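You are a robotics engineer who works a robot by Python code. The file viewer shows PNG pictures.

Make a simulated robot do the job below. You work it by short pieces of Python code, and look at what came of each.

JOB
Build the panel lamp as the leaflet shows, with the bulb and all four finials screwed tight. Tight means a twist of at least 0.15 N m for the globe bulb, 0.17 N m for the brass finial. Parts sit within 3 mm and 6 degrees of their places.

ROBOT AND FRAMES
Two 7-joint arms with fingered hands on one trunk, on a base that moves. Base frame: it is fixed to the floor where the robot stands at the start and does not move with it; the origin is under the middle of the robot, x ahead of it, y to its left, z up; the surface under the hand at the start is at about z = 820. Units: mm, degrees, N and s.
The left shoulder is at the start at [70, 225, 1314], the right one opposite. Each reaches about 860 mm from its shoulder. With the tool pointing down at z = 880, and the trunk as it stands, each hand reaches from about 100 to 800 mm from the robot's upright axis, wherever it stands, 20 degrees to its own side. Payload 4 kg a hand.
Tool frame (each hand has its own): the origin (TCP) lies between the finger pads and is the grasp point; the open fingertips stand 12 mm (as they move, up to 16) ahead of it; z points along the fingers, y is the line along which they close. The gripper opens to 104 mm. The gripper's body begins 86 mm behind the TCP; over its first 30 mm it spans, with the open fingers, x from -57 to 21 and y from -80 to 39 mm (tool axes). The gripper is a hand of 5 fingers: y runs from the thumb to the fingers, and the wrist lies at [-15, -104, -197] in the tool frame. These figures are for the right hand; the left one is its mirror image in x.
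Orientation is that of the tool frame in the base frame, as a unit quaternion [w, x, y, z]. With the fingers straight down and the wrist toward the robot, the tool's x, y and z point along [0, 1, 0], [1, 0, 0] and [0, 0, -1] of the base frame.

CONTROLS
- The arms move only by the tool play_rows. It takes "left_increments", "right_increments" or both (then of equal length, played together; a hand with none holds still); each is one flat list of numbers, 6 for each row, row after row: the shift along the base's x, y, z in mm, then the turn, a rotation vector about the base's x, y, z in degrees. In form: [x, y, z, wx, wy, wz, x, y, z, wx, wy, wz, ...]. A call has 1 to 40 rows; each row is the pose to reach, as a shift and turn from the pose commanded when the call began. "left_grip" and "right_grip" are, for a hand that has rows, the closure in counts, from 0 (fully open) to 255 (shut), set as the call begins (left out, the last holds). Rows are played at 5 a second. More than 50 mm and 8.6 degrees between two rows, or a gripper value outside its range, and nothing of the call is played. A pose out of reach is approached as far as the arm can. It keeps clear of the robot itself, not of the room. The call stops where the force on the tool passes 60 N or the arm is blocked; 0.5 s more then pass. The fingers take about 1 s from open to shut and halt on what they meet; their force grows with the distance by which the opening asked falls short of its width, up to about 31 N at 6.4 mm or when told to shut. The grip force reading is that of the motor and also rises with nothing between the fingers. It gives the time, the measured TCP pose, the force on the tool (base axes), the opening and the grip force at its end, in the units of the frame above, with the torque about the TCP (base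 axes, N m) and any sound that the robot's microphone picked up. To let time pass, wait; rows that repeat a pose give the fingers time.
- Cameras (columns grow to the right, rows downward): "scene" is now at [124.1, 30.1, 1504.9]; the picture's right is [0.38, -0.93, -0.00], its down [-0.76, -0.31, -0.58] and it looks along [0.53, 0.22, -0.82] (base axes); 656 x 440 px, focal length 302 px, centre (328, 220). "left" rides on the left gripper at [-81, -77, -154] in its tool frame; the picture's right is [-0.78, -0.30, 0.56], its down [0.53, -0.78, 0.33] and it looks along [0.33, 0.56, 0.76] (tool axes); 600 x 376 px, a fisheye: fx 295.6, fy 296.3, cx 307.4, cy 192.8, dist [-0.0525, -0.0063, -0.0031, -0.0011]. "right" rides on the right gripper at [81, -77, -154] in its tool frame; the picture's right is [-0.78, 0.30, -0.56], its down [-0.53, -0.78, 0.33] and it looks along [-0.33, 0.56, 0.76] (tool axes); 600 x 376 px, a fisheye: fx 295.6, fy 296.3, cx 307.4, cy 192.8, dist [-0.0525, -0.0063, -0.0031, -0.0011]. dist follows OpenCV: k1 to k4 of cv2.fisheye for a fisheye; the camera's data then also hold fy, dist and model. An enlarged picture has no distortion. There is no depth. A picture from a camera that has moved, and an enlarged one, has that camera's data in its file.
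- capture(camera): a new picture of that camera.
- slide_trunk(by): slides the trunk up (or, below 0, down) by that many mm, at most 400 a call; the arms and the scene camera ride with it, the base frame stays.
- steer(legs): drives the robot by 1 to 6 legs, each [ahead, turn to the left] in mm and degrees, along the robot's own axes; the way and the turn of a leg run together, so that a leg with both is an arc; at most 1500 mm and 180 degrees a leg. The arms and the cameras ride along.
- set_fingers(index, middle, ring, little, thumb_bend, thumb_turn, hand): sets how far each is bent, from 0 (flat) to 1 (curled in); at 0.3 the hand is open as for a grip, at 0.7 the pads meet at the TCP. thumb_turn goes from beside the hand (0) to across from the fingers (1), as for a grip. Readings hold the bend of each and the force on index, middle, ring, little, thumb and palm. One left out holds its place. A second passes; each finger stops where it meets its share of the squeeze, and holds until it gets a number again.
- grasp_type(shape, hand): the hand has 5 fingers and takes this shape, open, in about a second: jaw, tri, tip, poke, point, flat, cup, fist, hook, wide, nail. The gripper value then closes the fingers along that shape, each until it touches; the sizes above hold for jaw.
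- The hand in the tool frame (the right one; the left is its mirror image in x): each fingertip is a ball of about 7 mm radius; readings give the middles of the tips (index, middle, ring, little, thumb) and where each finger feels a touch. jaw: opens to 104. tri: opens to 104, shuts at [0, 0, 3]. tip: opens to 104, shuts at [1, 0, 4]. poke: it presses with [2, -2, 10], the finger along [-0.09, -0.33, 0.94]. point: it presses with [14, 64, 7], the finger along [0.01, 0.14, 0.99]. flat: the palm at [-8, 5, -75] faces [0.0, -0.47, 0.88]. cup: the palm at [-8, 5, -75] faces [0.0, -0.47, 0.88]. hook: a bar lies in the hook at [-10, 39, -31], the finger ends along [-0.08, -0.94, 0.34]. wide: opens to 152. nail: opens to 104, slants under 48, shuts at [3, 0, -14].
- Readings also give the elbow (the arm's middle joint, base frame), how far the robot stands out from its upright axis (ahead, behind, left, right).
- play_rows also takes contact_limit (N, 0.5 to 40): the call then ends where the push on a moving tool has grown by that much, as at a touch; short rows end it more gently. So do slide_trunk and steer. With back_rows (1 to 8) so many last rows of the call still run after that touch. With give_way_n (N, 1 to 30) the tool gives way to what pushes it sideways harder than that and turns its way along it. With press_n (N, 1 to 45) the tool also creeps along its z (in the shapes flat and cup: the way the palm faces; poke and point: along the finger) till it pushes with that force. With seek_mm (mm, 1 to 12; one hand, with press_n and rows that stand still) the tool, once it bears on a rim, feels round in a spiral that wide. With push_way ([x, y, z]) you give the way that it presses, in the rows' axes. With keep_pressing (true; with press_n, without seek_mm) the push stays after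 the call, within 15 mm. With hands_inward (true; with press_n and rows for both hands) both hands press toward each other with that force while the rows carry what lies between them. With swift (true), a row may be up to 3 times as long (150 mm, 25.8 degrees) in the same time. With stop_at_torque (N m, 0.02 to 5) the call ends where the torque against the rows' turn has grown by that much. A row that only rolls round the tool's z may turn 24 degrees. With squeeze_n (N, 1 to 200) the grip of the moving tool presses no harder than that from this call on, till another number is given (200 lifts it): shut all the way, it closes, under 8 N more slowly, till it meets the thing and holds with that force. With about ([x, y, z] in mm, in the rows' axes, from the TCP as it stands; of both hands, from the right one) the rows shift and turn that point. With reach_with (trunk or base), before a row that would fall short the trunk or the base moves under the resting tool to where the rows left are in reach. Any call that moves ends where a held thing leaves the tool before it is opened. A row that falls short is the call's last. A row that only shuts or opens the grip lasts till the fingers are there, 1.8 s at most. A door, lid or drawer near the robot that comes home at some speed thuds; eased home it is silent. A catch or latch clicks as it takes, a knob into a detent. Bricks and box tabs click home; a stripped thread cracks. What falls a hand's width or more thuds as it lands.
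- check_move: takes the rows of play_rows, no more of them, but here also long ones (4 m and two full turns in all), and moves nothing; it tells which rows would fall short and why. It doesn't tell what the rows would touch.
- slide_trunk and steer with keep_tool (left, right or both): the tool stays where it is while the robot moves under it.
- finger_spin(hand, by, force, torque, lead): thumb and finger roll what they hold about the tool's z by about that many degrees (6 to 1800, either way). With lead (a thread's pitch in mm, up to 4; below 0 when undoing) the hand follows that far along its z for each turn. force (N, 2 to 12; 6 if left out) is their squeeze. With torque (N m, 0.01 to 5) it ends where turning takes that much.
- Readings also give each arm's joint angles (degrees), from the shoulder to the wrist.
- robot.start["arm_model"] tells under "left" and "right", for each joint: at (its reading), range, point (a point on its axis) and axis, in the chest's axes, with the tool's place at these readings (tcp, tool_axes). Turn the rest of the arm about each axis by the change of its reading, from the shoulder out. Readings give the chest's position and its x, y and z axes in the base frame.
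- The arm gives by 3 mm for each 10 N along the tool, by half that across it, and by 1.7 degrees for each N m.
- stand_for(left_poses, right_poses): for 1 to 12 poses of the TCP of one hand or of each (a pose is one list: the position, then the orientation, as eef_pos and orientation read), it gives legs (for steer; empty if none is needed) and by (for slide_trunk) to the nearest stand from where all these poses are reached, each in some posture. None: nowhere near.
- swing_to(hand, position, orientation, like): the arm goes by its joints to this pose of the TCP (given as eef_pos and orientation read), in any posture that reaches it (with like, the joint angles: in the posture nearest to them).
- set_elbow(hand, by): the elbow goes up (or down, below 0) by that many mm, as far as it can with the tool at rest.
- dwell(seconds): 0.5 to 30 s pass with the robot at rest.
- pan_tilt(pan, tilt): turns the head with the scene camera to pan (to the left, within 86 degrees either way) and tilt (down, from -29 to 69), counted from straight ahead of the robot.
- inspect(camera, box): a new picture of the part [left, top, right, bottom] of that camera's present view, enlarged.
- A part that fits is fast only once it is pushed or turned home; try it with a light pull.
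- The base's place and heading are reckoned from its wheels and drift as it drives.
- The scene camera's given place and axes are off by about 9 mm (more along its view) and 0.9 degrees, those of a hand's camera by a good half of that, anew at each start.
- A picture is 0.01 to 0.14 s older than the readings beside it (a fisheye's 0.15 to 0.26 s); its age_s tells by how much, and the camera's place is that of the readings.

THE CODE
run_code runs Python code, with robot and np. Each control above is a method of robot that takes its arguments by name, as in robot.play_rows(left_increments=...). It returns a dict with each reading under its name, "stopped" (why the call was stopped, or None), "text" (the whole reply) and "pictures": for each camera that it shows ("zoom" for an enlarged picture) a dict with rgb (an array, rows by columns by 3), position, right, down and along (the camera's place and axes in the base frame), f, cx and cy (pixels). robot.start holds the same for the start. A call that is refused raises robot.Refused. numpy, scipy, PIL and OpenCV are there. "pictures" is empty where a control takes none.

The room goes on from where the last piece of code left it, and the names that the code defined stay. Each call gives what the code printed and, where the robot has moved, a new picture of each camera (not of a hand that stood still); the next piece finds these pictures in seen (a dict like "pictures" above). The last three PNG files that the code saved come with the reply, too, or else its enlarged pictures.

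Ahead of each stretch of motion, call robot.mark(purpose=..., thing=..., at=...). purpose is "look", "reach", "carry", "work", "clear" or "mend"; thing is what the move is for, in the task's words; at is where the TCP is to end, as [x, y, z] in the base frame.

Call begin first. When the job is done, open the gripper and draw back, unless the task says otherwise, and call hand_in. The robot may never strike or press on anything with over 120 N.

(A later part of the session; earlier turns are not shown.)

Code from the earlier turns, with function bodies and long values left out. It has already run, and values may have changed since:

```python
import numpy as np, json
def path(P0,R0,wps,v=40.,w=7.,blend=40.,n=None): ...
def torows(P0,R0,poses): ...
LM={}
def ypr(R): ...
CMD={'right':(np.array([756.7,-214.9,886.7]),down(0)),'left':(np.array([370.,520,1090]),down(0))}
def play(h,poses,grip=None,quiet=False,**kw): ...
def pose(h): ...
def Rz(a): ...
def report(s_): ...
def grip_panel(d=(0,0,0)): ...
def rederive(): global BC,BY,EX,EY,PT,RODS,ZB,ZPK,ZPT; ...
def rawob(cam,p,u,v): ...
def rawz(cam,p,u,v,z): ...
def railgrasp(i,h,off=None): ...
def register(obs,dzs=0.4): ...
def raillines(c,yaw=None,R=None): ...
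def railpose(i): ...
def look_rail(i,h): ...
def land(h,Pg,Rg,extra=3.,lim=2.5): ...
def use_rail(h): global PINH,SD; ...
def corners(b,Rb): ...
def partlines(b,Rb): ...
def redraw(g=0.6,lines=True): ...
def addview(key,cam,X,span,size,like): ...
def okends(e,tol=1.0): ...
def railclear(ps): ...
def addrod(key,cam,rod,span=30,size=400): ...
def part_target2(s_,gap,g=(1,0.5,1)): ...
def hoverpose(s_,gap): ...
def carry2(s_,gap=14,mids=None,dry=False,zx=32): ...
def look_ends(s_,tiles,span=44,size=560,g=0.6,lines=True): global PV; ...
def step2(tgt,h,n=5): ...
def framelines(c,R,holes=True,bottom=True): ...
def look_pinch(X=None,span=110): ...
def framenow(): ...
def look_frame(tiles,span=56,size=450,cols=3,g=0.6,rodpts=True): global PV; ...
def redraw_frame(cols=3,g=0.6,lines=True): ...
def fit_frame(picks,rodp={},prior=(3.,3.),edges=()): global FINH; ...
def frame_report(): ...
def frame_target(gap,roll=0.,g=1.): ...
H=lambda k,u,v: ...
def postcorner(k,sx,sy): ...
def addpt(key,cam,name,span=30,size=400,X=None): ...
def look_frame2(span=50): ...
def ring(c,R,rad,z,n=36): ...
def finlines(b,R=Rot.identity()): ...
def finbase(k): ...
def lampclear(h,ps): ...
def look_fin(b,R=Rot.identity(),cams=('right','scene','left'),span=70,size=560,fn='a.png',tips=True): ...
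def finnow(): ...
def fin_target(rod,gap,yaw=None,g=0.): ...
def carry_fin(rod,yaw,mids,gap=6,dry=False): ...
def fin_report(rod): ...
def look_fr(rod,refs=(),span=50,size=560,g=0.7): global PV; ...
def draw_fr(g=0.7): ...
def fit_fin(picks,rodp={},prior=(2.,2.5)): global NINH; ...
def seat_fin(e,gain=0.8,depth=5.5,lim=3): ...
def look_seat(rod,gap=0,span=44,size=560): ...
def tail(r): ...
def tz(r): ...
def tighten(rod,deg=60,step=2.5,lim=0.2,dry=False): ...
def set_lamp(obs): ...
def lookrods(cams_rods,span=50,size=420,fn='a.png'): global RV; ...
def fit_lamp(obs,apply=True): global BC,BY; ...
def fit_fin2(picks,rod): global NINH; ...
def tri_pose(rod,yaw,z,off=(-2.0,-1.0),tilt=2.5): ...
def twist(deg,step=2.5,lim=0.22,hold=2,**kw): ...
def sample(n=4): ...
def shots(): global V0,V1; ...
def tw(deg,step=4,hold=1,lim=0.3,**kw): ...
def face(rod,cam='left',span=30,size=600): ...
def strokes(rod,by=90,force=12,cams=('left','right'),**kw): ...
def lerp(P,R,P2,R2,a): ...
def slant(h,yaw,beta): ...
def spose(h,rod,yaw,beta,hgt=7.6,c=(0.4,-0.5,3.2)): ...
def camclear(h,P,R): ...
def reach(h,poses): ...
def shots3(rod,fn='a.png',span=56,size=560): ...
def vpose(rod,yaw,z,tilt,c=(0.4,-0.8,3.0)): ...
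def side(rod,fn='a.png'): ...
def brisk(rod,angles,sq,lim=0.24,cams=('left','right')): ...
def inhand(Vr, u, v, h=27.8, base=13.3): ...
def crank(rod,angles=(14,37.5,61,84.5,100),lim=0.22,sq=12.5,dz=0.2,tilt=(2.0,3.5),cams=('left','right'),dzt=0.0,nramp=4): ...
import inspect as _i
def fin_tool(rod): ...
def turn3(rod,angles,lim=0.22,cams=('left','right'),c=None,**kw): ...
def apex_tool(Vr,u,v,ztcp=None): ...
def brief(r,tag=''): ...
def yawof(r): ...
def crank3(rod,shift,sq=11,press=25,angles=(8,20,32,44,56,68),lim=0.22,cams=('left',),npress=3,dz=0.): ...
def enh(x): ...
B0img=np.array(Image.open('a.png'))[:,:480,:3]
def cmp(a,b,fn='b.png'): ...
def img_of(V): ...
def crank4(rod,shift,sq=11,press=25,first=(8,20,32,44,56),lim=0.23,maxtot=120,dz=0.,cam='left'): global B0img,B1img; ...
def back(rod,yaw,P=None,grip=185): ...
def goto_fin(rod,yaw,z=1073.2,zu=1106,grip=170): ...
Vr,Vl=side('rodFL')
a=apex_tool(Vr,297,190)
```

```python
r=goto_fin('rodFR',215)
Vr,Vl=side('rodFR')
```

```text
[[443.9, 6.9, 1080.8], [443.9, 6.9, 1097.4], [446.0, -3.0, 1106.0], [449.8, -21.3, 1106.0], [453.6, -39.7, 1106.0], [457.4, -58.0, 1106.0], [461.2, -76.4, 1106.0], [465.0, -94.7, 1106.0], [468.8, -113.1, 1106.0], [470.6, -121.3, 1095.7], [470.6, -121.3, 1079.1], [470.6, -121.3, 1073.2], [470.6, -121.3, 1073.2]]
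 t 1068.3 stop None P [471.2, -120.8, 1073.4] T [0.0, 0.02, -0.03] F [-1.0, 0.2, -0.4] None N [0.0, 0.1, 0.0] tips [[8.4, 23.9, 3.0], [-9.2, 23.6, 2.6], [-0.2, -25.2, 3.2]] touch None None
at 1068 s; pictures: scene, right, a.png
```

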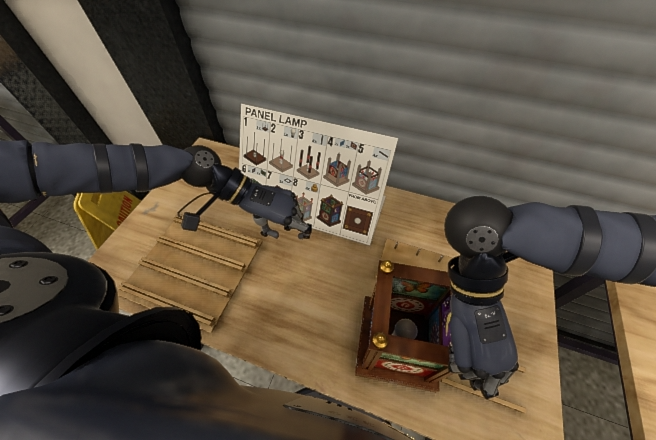

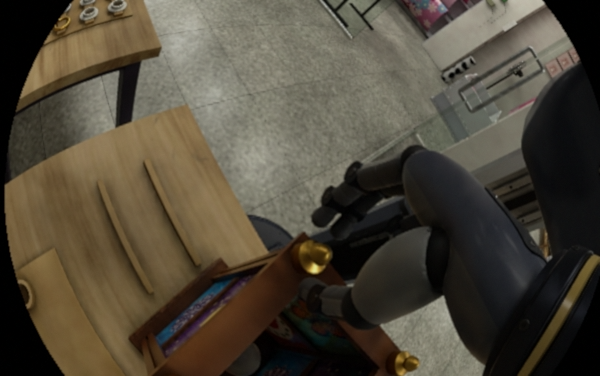

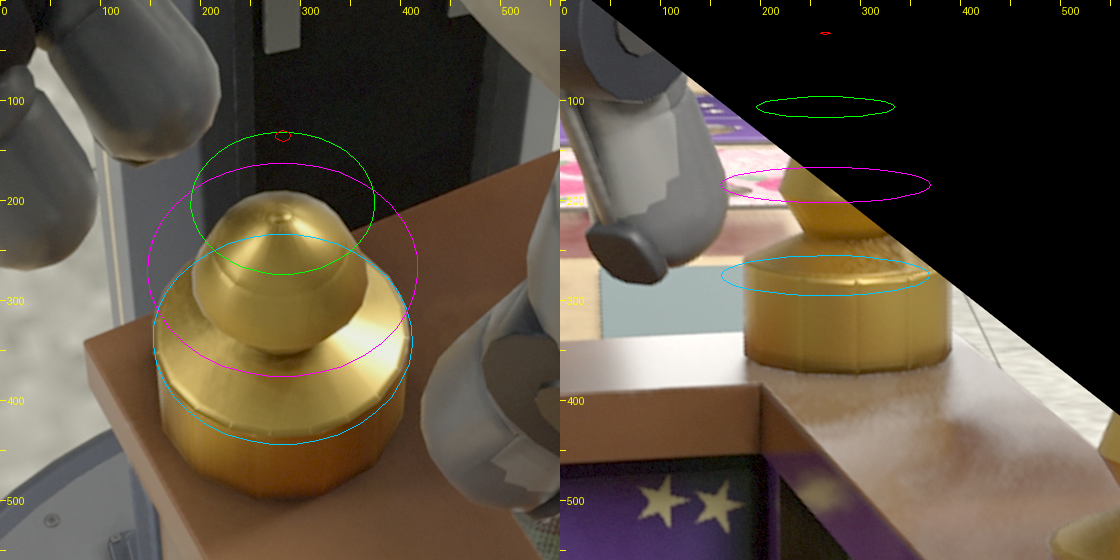

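```python
a=apex_tool(Vr,281,217);print(a)
BR0=img_of(face('rodFR','right',size=480))
log=crank4('rodFR',(0.6,-0.5),lim=0.25,maxtot=120,dz=-0.3)
```

```text
[ 0.7  -0.77]
shut yaw 215.0 t 1070.4 stop None P [470.3, -120.1, 1074.0] T [-0.03, 0.02, -0.03] F [0.0, -0.8, 1.3] [-1.13, -0.85, 1.7] N [3.2, 0.1, 0.5] tips [[8.0, 10.2, 5.0], [-9.1, 14.4, 3.5], [-0.3, -15.3, 3.2]] touch [[7.6, 8.5, 7.8], None, [0.0, -7.9, 3.1]] None
shut+ yaw 215.0 t 1071.3 stop None P [469.8, -120.5, 1073.0] T [-0.06, 0.04, -0.01] F [-0.8, -0.6, 1.8] [-0.56, -0.84, 2.52] N [6.4, 2.6, 6.2] tips [[8.5, 8.3, 5.3], [-8.9, 13.1, 3.0], [0.5, -13.2, 3.0]] touch [[7.3, 6.0, 5.9], [-4.4, 10.4, 10.5], [0.0, -6.5, 2.3]] None
press yaw 215.0 t 1072.2 stop None P [469.1, -121.4, 1072.0] T [-0.2, 0.15, 0.0] F [-1.2, -3.0, 25.1] [-0.82, -2.43, 17.52] N [19.5, 10.0, 14.3] tips [[9.0, 7.0, 4.6], [-8.9, 12.1, 3.1], [0.5, -13.2, 3.0]] touch [[8.3, 6.4, 6.9], [-5.4, 9.0, 8.8], [0.3, -9.7, 2.9]] None
ease yaw 215.0 t 1072.9 stop None P [470.6, -121.7, 1072.4] T [-0.11, 0.13, -0.04] F [-2.1, -0.8, 2.2] None N [10.3, 6.4, 9.5] tips [[9.1, 8.3, 4.1], [-8.7, 13.3, 3.3], [0.5, -13.2, 3.0]] touch [[7.2, 7.2, 6.6], [-6.3, 10.4, 9.3], [-0.4, -8.5, 0.9]] None
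open yaw 215.0 t 1073.9 stop None P [470.4, -121.0, 1075.2] T [0.03, 0.0, 0.05] F [0.3, -0.8, 0.0] None N [0.0, 0.1, 0.0] tips [[10.3, 25.4, 4.1], [-9.2, 25.3, 4.2], [0.0, -24.6, 2.7]] touch None None
at 1074 s; pictures: scene, right, b.png
```

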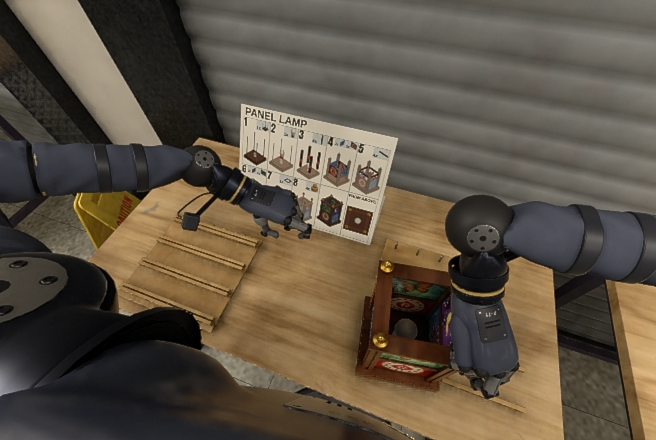

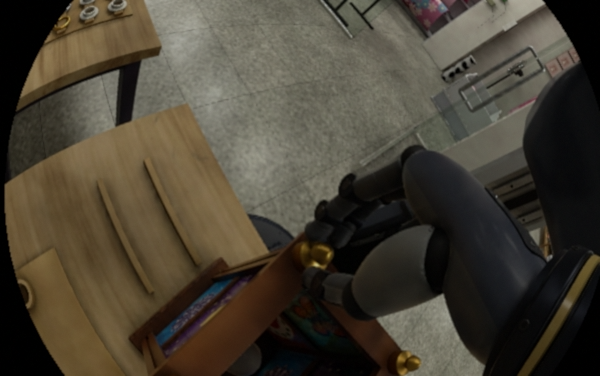

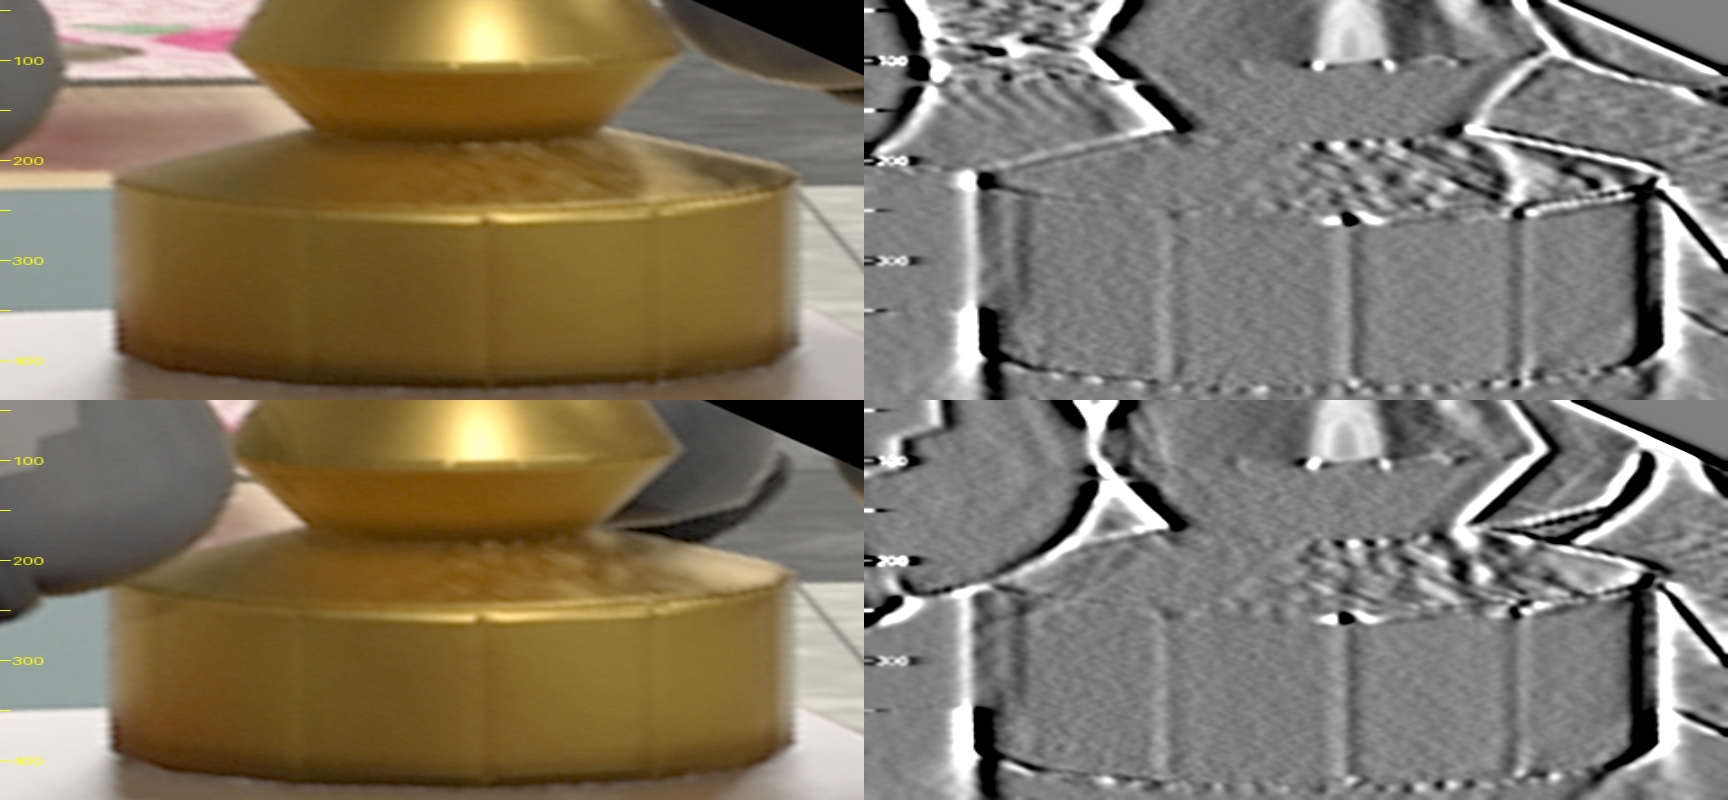

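```python
log=crank4('rodFR',(-1.8,0.0),lim=0.25,maxtot=120,dz=-2.1)
```

```text
shut yaw 215.0 t 1075.0 stop None P [469.2, -119.5, 1073.5] T [0.02, 0.02, -0.03] F [-0.8, 0.8, 2.7] [0.37, 0.14, 0.03] N [0.0, 1.8, 1.3] tips [[8.9, 13.6, 4.6], [-9.0, 14.4, 3.3], [-0.4, -13.7, 3.0]] touch [None, [-5.6, 11.2, 11.0], [1.6, -9.2, 5.6]] None
shut+ yaw 215.0 t 1075.9 stop None P [469.9, -119.9, 1073.6] T [-0.02, 0.07, 0.01] F [-1.4, -0.6, 1.3] [-1.22, -0.8, 1.29] N [4.1, 5.6, 5.9] tips [[9.4, 10.8, 4.4], [-9.1, 13.2, 4.0], [0.4, -13.0, 2.6]] touch [[6.0, 7.7, 3.6], [-5.0, 9.5, 12.0], [0.5, -8.1, 3.4]] None
press yaw 215.0 t 1076.7 stop None P [468.3, -121.2, 1072.3] T [-0.16, 0.12, -0.01] F [-0.8, -2.6, 25.4] [-1.21, -2.41, 15.92] N [16.4, 11.8, 14.9] tips [[9.2, 8.3, 3.5], [-9.6, 13.4, 4.0], [0.4, -13.0, 2.6]] touch [[7.6, 8.5, 6.8], [-5.5, 8.8, 9.8], [1.1, -9.4, 4.1]] None
ease yaw 215.0 t 1077.4 stop None P [469.2, -119.7, 1073.0] T [-0.05, 0.11, 0.05] F [-1.4, -2.0, 3.5] None N [9.6, 9.1, 10.6] tips [[9.1, 9.2, 3.7], [-9.6, 13.4, 4.0], [0.4, -13.0, 2.6]] touch [[6.9, 7.9, 6.1], [-5.8, 9.7, 11.0], [-0.4, -7.7, 2.9]] None
open yaw 215.0 t 1078.5 stop None P [469.8, -119.1, 1075.0] T [0.03, 0.02, 0.02] F [0.4, 0.3, 0.8] None N [0.1, 0.1, 0.0] tips [[8.2, 25.4, 3.2], [-10.0, 24.6, 5.0], [0.4, -25.3, 3.3]] touch None None
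at 1078 s; pictures: scene, b.png
```

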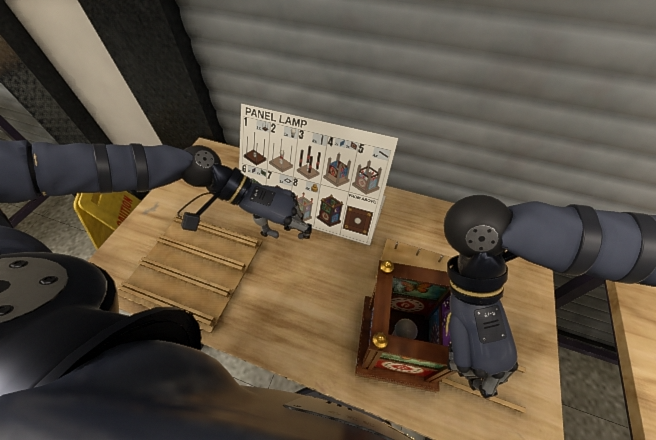

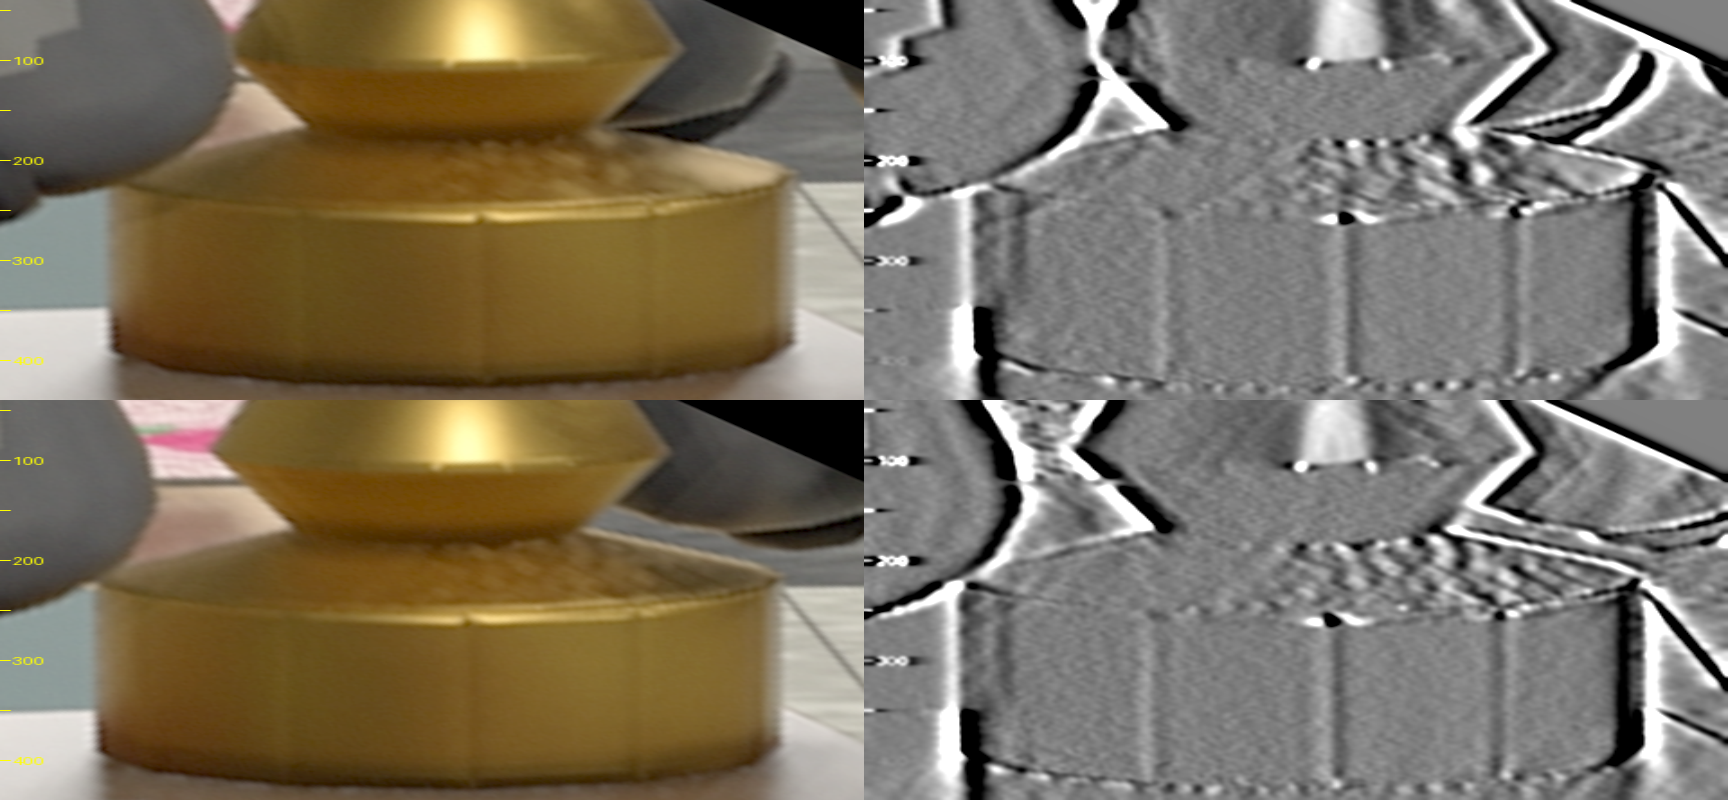

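```python
src=_i.getsource(crank4).replace("abs(ft[0][1]-ft[1][1])<5","abs(ft[0][1]-ft[1][1])<7.5")
exec(src,globals())
log=crank4('rodFR',(-1.0,0.0),lim=0.25,maxtot=120,dz=-2.7)
```

```text
shut yaw 215.0 t 1079.6 stop None P [468.7, -118.8, 1072.4] T [-0.01, 0.03, 0.0] F [-0.5, -1.0, 2.5] [-0.6, -0.87, 1.27] N [0.1, 2.8, 1.1] tips [[9.5, 14.4, 3.9], [-7.6, 11.3, 4.7], [0.8, -15.3, 3.4]] touch [None, [-4.9, 8.1, 10.7], [1.3, -9.2, 4.6]] None
shut+ yaw 215.0 t 1080.5 stop None P [469.7, -117.8, 1073.2] T [-0.02, -0.01, 0.0] F [-1.1, -1.8, 2.3] [-0.64, -0.75, 2.3] N [4.8, 3.9, 6.1] tips [[7.6, 12.7, 4.3], [-8.5, 12.4, 3.8], [0.1, -12.4, 2.3]] touch [[6.6, 8.4, 6.4], [-4.9, 9.6, 11.0], [0.4, -8.1, 2.5]] None
press yaw 215.1 t 1081.6 stop None P [467.7, -119.1, 1072.0] T [-0.17, 0.07, 0.01] F [-1.1, -2.0, 24.6] [-0.88, -2.33, 18.7] N [15.8, 8.2, 15.9] tips [[8.2, 11.1, 2.9], [-9.4, 11.3, 3.3], [-0.4, -12.8, 3.1]] touch [[7.8, 8.6, 7.3], [-5.8, 9.3, 10.8], [0.6, -10.3, 3.9]] None
turn yaw 159.2 t 1083.1 stop None P [468.5, -120.2, 1071.1] T [-0.01, 0.11, 0.17] F [0.0, -5.8, 23.5] None N [16.9, 7.7, 19.6] tips [[9.1, 9.3, 3.2], [-8.5, 11.7, 4.1], [-4.2, -13.2, 1.8]] touch [[6.2, 8.6, 6.5], [-5.1, 8.7, 9.5], [-2.4, -9.9, 3.6]] None
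turn yaw 143.3 t 1084.0 stop None P [468.5, -118.8, 1071.3] T [-0.03, 0.07, 0.06] F [-0.7, -4.5, 24.4] None N [16.5, 5.7, 20.0] tips [[7.6, 8.7, 1.8], [-8.4, 11.1, 4.0], [-6.5, -12.9, 2.0]] touch [[7.8, 7.1, 7.0], [-5.7, 7.4, 8.6], [-4.1, -9.5, 4.3]] None
turn yaw 127.6 t 1084.8 stop None P [468.0, -119.3, 1070.4] T [0.03, 0.09, 0.13] F [0.1, -3.1, 22.9] None N [18.2, 5.3, 19.4] tips [[8.6, 7.1, 1.7], [-9.1, 9.1, 2.6], [-7.9, -12.7, 1.5]] touch [[6.8, 5.1, 5.9], [-5.3, 6.0, 8.7], [-5.4, -9.8, 2.8]] None
turn yaw 111.4 t 1085.7 stop None P [468.9, -115.9, 1072.0] T [0.04, 0.08, 0.12] F [-0.8, 0.4, 21.7] None N [18.7, 6.0, 18.0] tips [[8.1, 6.2, 1.8], [-9.1, 9.1, 2.6], [-10.1, -12.3, 0.9]] touch [[6.3, 3.9, 6.5], [-5.6, 5.9, 7.4], [-7.7, -10.1, 1.8]] None
turn yaw 95.7 t 1086.5 stop None P [468.8, -116.4, 1070.0] T [0.03, 0.12, 0.16] F [0.1, 0.6, 22.6] None N [21.9, 3.7, 18.0] tips [[8.8, 4.9, 0.6], [-9.1, 9.1, 2.6], [-12.1, -11.3, 1.5]] touch [[5.0, 3.9, 5.8], [-5.8, 5.1, 7.5], [-8.4, -9.3, 0.5]] None
ease yaw 111.0 t 1087.6 stop None P [471.5, -117.7, 1072.9] T [0.1, 0.09, 0.0] F [3.7, 3.3, 0.4] None N [10.0, 4.6, 10.6] tips [[8.2, 8.5, 3.4], [-7.8, 7.7, 4.7], [-6.8, -10.3, 1.8]] touch [[7.4, 6.1, 6.1], [-4.0, 5.1, 9.4], [-4.5, -8.4, 1.7]] None
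open yaw 121.2 t 1088.7 stop None P [468.5, -118.1, 1073.1] T [0.0, -0.02, -0.01] F [-1.1, 0.1, 0.2] None N [0.0, 0.1, 0.0] tips [[9.3, 24.3, 3.7], [-8.5, 25.1, 4.0], [-1.6, -27.4, 2.7]] touch None None
at 1089 s; pictures: scene, right, b.png
```

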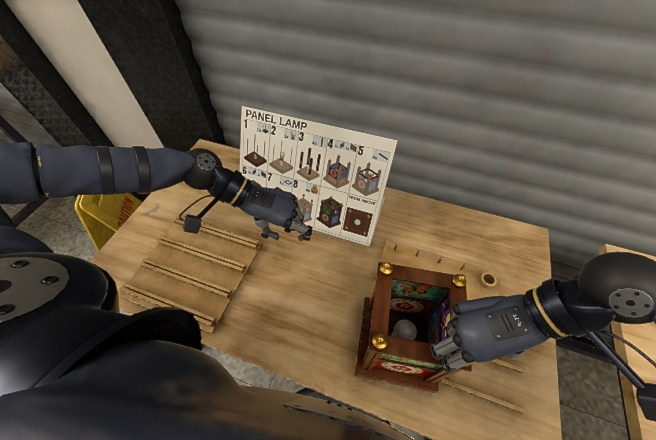

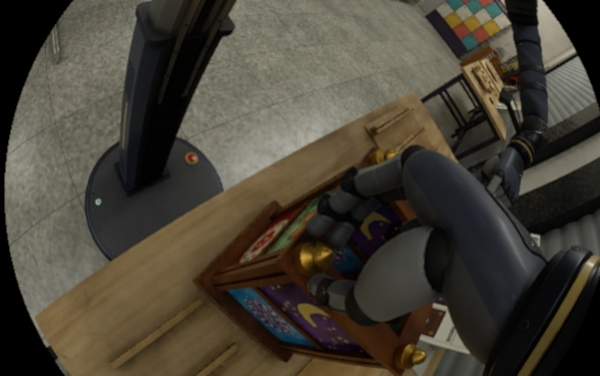

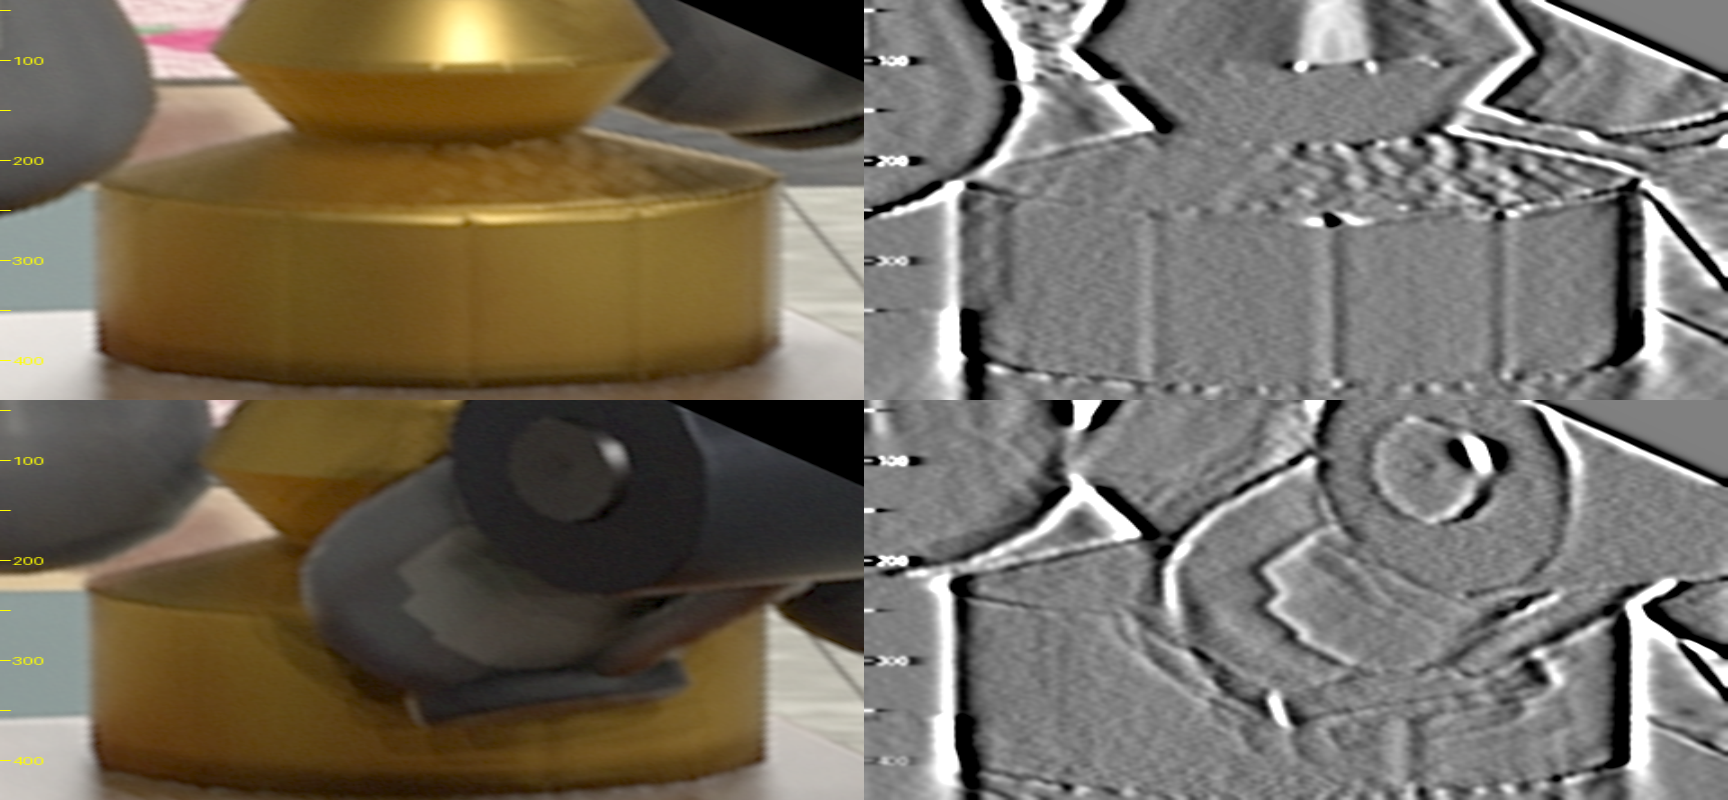

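```python
r=back('rodFR',215,[468.9,-118.4,1072.4],grip=175)
B1img=img_of(face('rodFR','left',size=480));cmp(B0img,B1img)
Vr,Vl=side('rodFR')
```

```text
t 1091.9 stop None P [469.5, -118.3, 1072.1] T [0.02, 0.03, 0.01] F [0.1, 0.3, -0.1] None N [0.1, 0.0, 0.0] tips [[9.3, 24.3, 3.7], [-7.9, 23.1, 3.5], [-0.2, -24.0, 3.0]] touch None None
at 1092 s; pictures: scene, right, b.png, a.png
```

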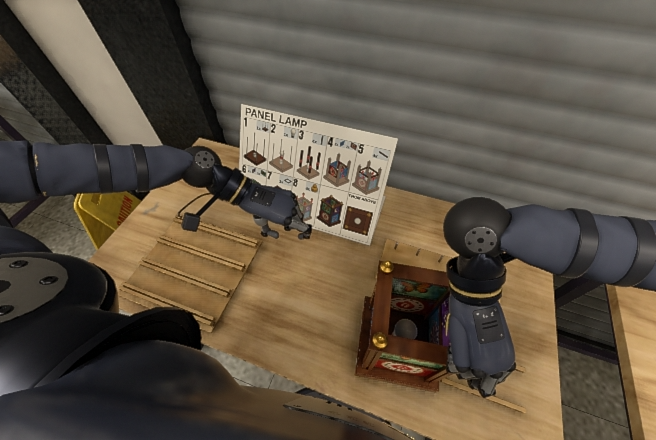

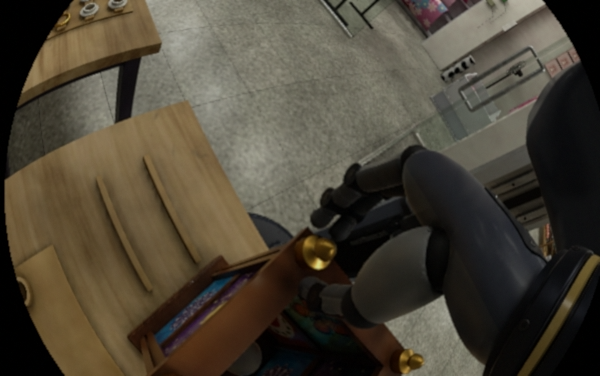

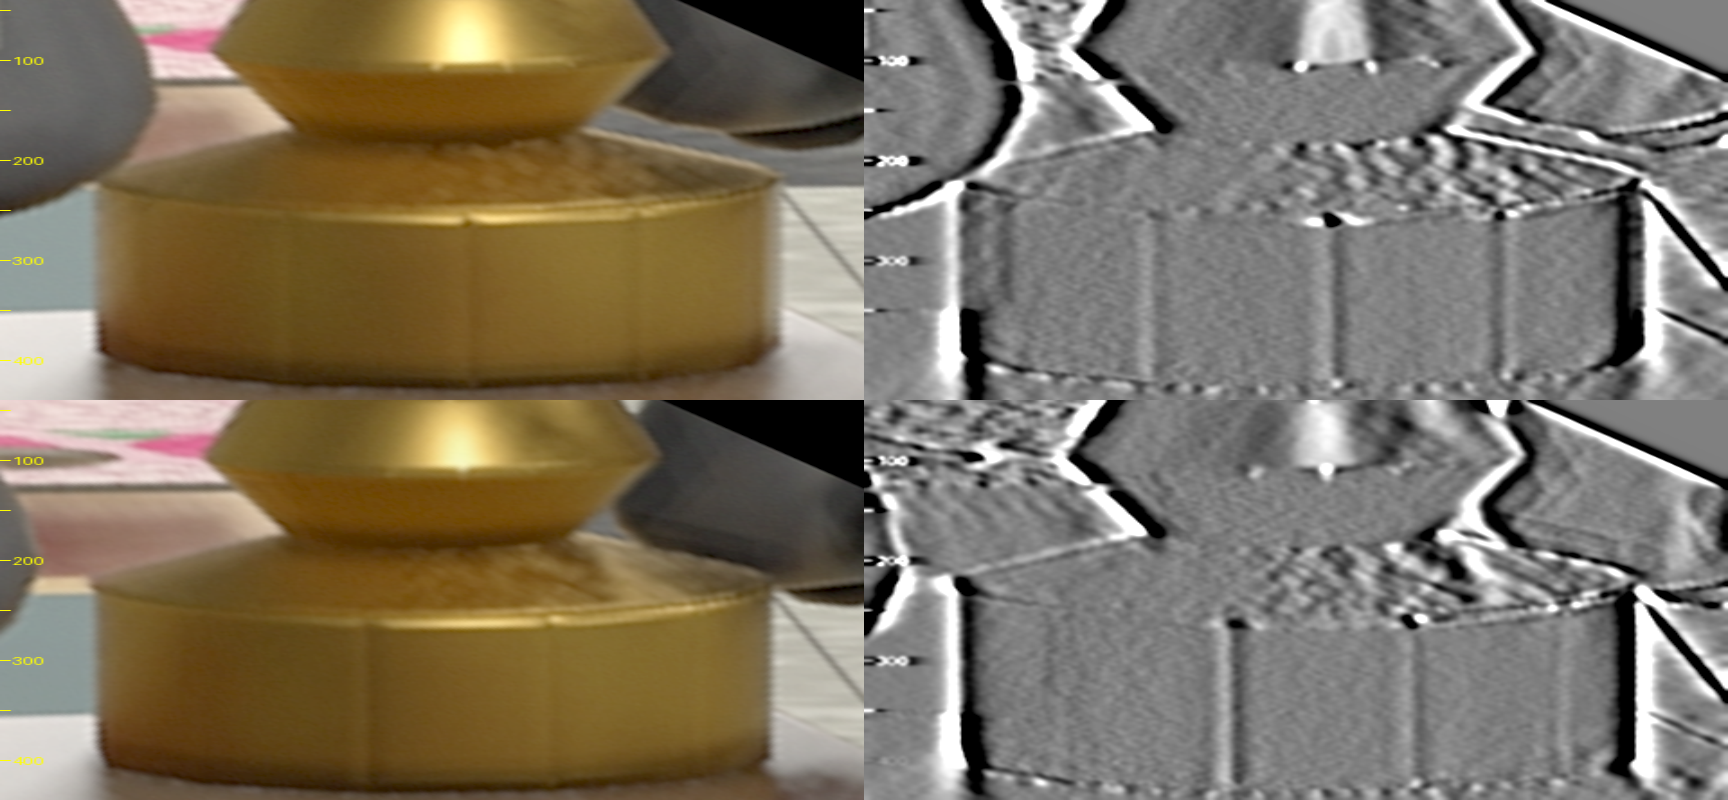

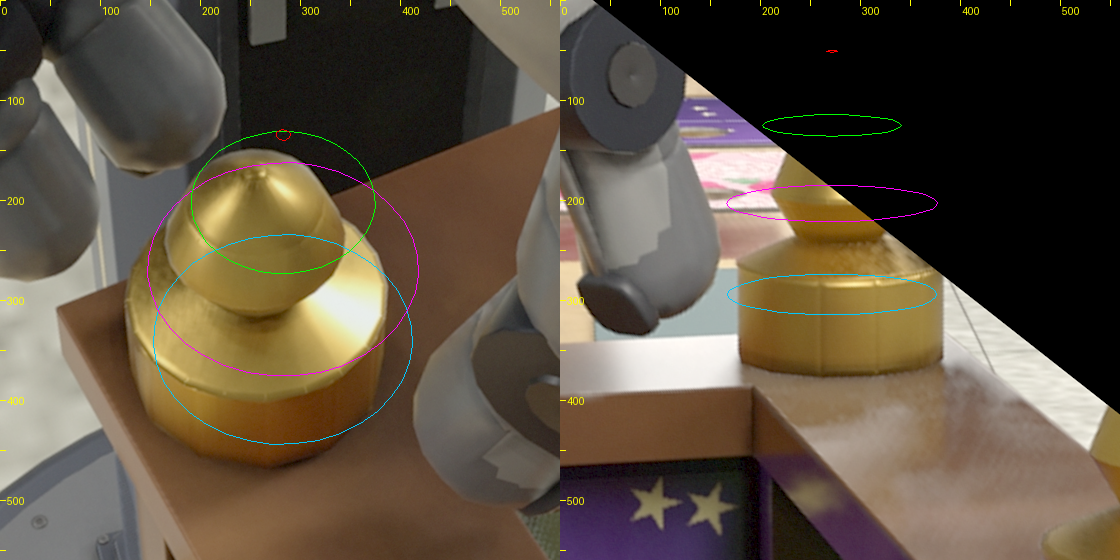

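```python
print(apex_tool(Vr,256,174))
log=crank4('rodFR',(-0.2,1.6),first=(8,20,32,44,56,64),lim=0.26,maxtot=70,dz=0.3)
```

```text
[-0.53  2.99]
shut yaw 214.8 t 1092.9 stop None P [467.6, -118.4, 1072.8] T [0.0, 0.04, 0.02] F [-2.0, -1.0, 2.6] [-0.21, -0.36, 1.29] N [0.7, 2.2, 0.5] tips [[9.2, 14.7, 4.4], [-7.6, 12.4, 4.4], [0.0, -17.7, 2.5]] touch [[7.1, 10.5, 7.6], [-5.5, 8.9, 8.2], [0.2, -11.5, 8.4]] None
shut+ yaw 214.8 t 1093.8 stop None P [468.2, -119.8, 1072.5] T [-0.07, 0.06, 0.03] F [-0.9, -1.9, 5.0] [-1.31, -0.74, 3.34] N [5.0, 2.9, 5.8] tips [[9.2, 10.7, 4.4], [-8.9, 11.4, 3.0], [-0.1, -13.8, 3.3]] touch [[8.1, 9.4, 8.7], [-4.3, 8.8, 10.0], [-0.4, -9.8, 3.9]] None
press yaw 215.0 t 1094.5 stop None P [468.1, -119.5, 1070.8] T [-0.19, 0.11, 0.01] F [-1.5, -3.0, 24.8] [-0.9, -1.93, 16.29] N [17.5, 9.7, 14.6] tips [[8.3, 9.9, 4.1], [-7.4, 10.7, 2.4], [-0.1, -13.8, 3.3]] touch [[8.4, 7.9, 7.5], [-5.6, 8.7, 10.2], [1.6, -10.5, 3.5]] None
turn yaw 151.4 t 1096.9 stop None P [466.5, -122.4, 1071.0] T [-0.12, 0.14, 0.22] F [-1.5, -7.0, 25.2] None N [25.4, 9.6, 20.0] tips [[9.2, 5.5, 2.6], [-8.0, 12.3, 3.6], [-11.0, -13.0, 1.4]] touch [[5.6, 5.0, 8.6], [-6.5, 9.2, 6.9], [-7.9, -9.9, 2.3]] None
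ease yaw 166.8 t 1097.7 stop None P [467.9, -119.8, 1071.6] T [-0.05, 0.12, -0.04] F [-0.6, 0.4, 1.9] None N [10.4, 4.9, 11.3] tips [[8.6, 8.0, 3.3], [-8.9, 11.6, 3.7], [-5.4, -14.0, 1.3]] touch [[6.5, 6.8, 7.1], [-5.2, 8.8, 10.0], [-2.9, -9.5, 2.4]] None
open yaw 176.8 t 1098.8 stop None P [469.2, -119.6, 1076.0] T [-0.02, 0.01, 0.04] F [0.5, 0.4, -0.4] None N [0.0, 0.0, 0.0] tips [[9.0, 23.7, 3.7], [-9.5, 25.0, 3.5], [-1.2, -24.6, 1.2]] touch None None
at 1099 s; pictures: scene, right, b.png
```

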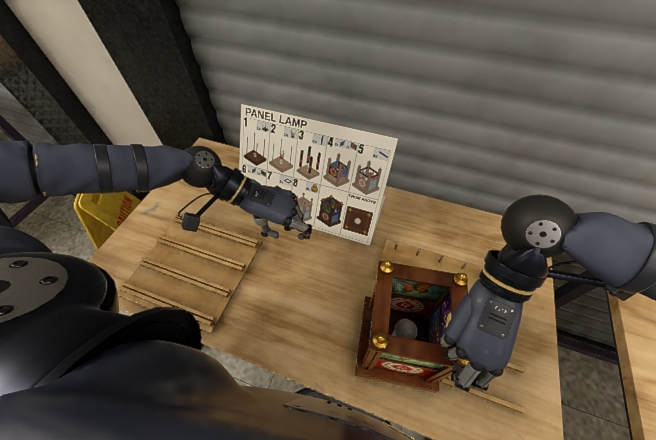

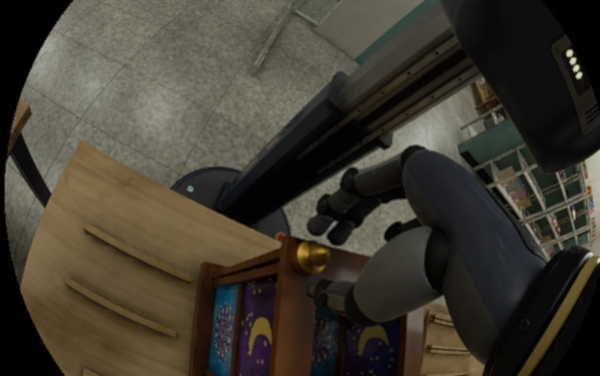

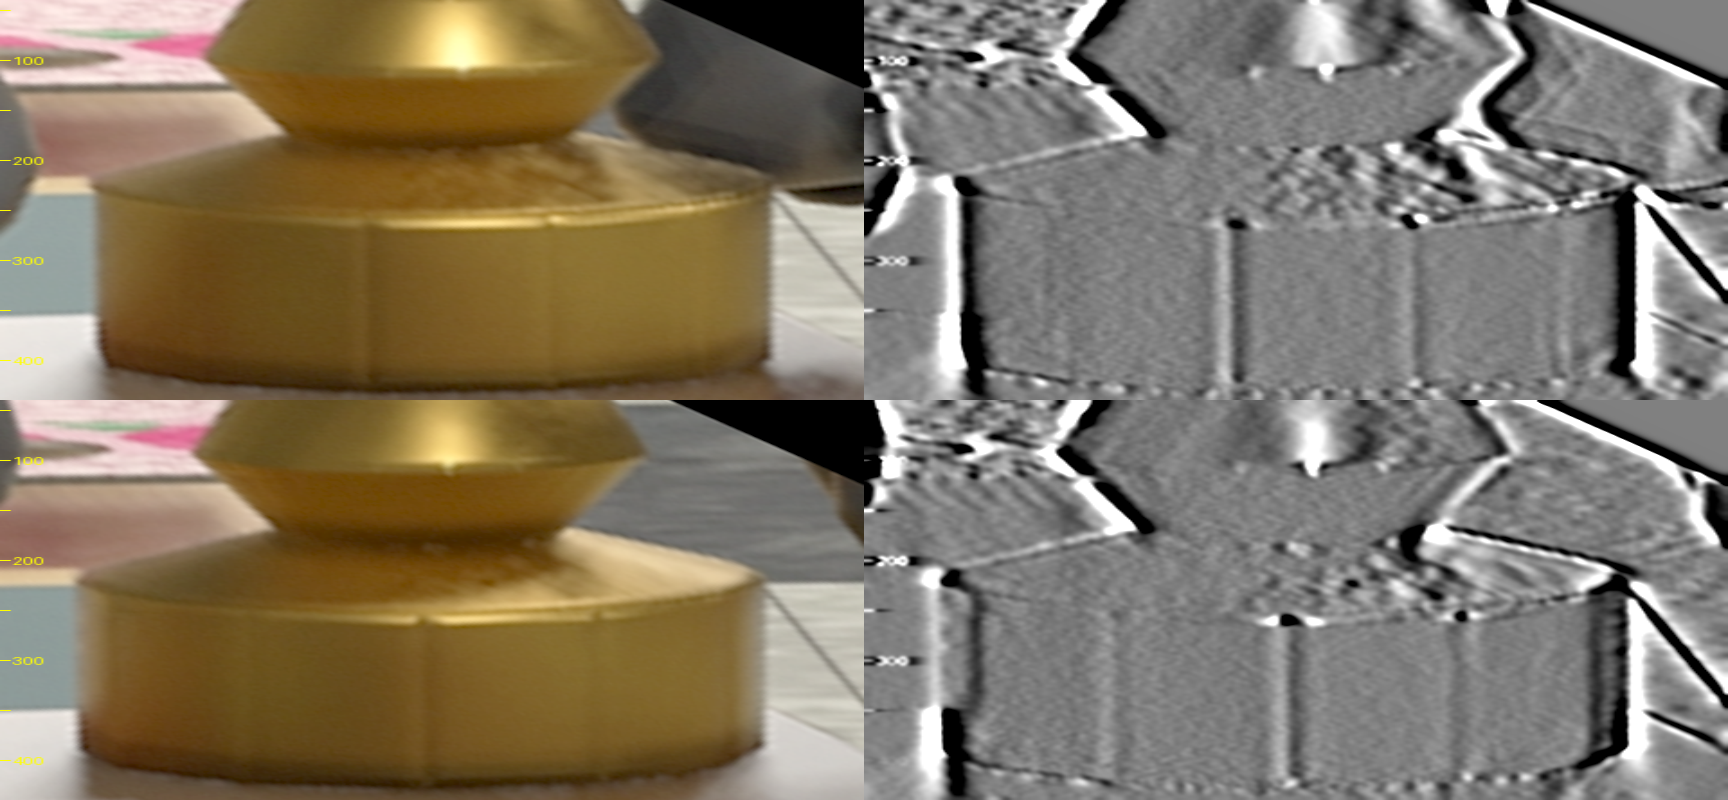

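```python
Vr,Vl=side('rodFR');P,R=pose('right');print(P,ypr(R),R.inv().apply(np.array([467.9,-120.0,1062])-P))
```

```text
[ 468.83 -119.71 1075.37] [176.86, -0.25, -0.26] [ 0.4   0.97 13.36]
at 1099 s; pictures: a.png
```

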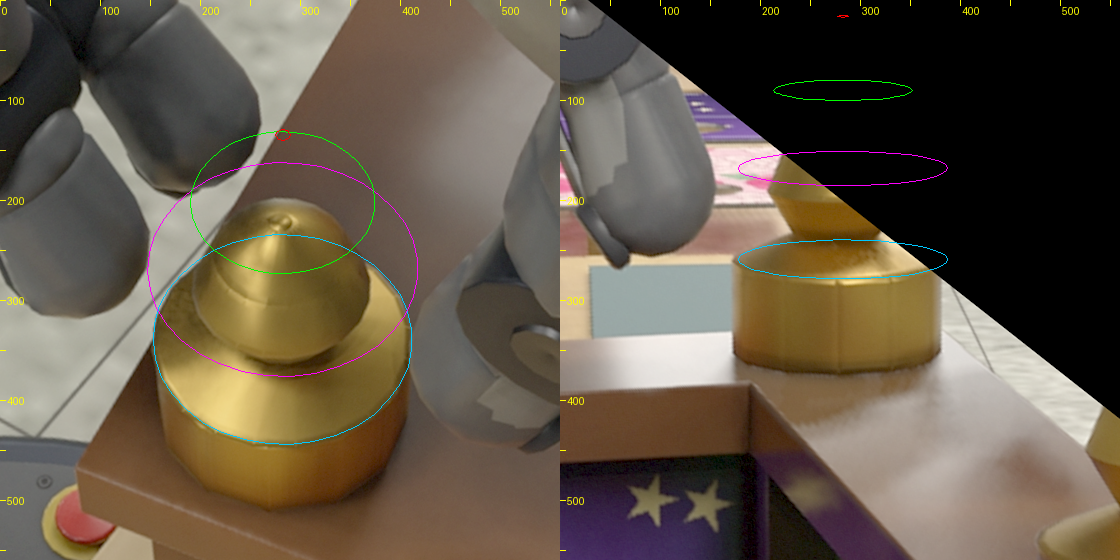

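```python
a=apex_tool(Vr,281,221);print(a)
log=crank4('rodFR',(0.0,0.0),first=(8,20,32,44,56,62),lim=0.26,maxtot=66,dz=-2.8)
```

```text
[-0.23  0.01]
shut yaw 176.8 t 1099.9 stop None P [468.3, -117.8, 1073.0] T [0.02, 0.01, 0.01] F [-0.9, 0.0, 1.2] [0.01, 0.09, 0.31] N [0.1, 1.5, 0.3] tips [[9.4, 13.4, 4.0], [-9.0, 11.4, 5.0], [0.2, -17.1, 2.4]] touch [None, [-5.5, 8.8, 9.0], [0.0, -13.0, 9.2]] None
shut+ yaw 176.8 t 1100.8 stop None P [468.7, -117.7, 1073.4] T [-0.01, 0.08, -0.01] F [-0.1, 1.2, 2.4] [-0.74, 0.4, 1.53] N [2.4, 3.3, 4.6] tips [[9.6, 12.1, 4.1], [-7.5, 12.3, 4.1], [0.1, -14.9, 1.5]] touch [[7.3, 10.3, 8.4], [-4.4, 9.9, 10.4], [0.0, -8.4, 3.1]] None
press yaw 176.8 t 1101.6 stop None P [468.7, -118.7, 1071.2] T [-0.02, 0.07, -0.01] F [0.2, -0.2, 24.1] [1.14, -0.51, 16.84] N [9.9, 11.0, 17.8] tips [[8.8, 9.7, 2.9], [-9.2, 9.8, 2.1], [1.0, -14.2, 3.0]] touch [[6.8, 8.1, 7.2], [-6.2, 7.2, 9.0], [0.1, -10.6, 3.7]] None
turn yaw 115.5 t 1103.9 stop None P [468.1, -116.4, 1070.2] T [0.0, 0.12, 0.1] F [-0.9, -0.4, 23.2] None N [19.0, 5.3, 18.2] tips [[9.1, 6.6, 1.3], [-8.7, 8.2, 3.3], [-10.5, -12.0, 1.0]] touch [[6.7, 4.9, 6.3], [-7.4, 5.7, 6.8], [-7.4, -9.9, 1.8]] None
ease yaw 131.0 t 1104.8 stop None P [469.6, -116.9, 1071.8] T [0.07, 0.07, 0.01] F [2.0, 2.6, 1.0] None N [8.0, 4.8, 10.7] tips [[8.9, 9.1, 3.0], [-8.7, 8.2, 3.3], [-4.9, -11.5, 1.7]] touch [[7.0, 6.7, 4.7], [-4.4, 5.8, 10.2], [-2.0, -8.2, 1.5]] None
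open yaw 140.7 t 1105.9 stop None P [469.5, -119.0, 1074.2] T [-0.02, -0.02, -0.02] F [-0.1, 0.7, 0.2] None N [0.1, 0.0, 0.1] tips [[8.9, 23.6, 4.1], [-9.0, 25.2, 4.6], [-0.7, -26.5, 3.2]] touch None None
at 1106 s; pictures: scene, right, b.png
```

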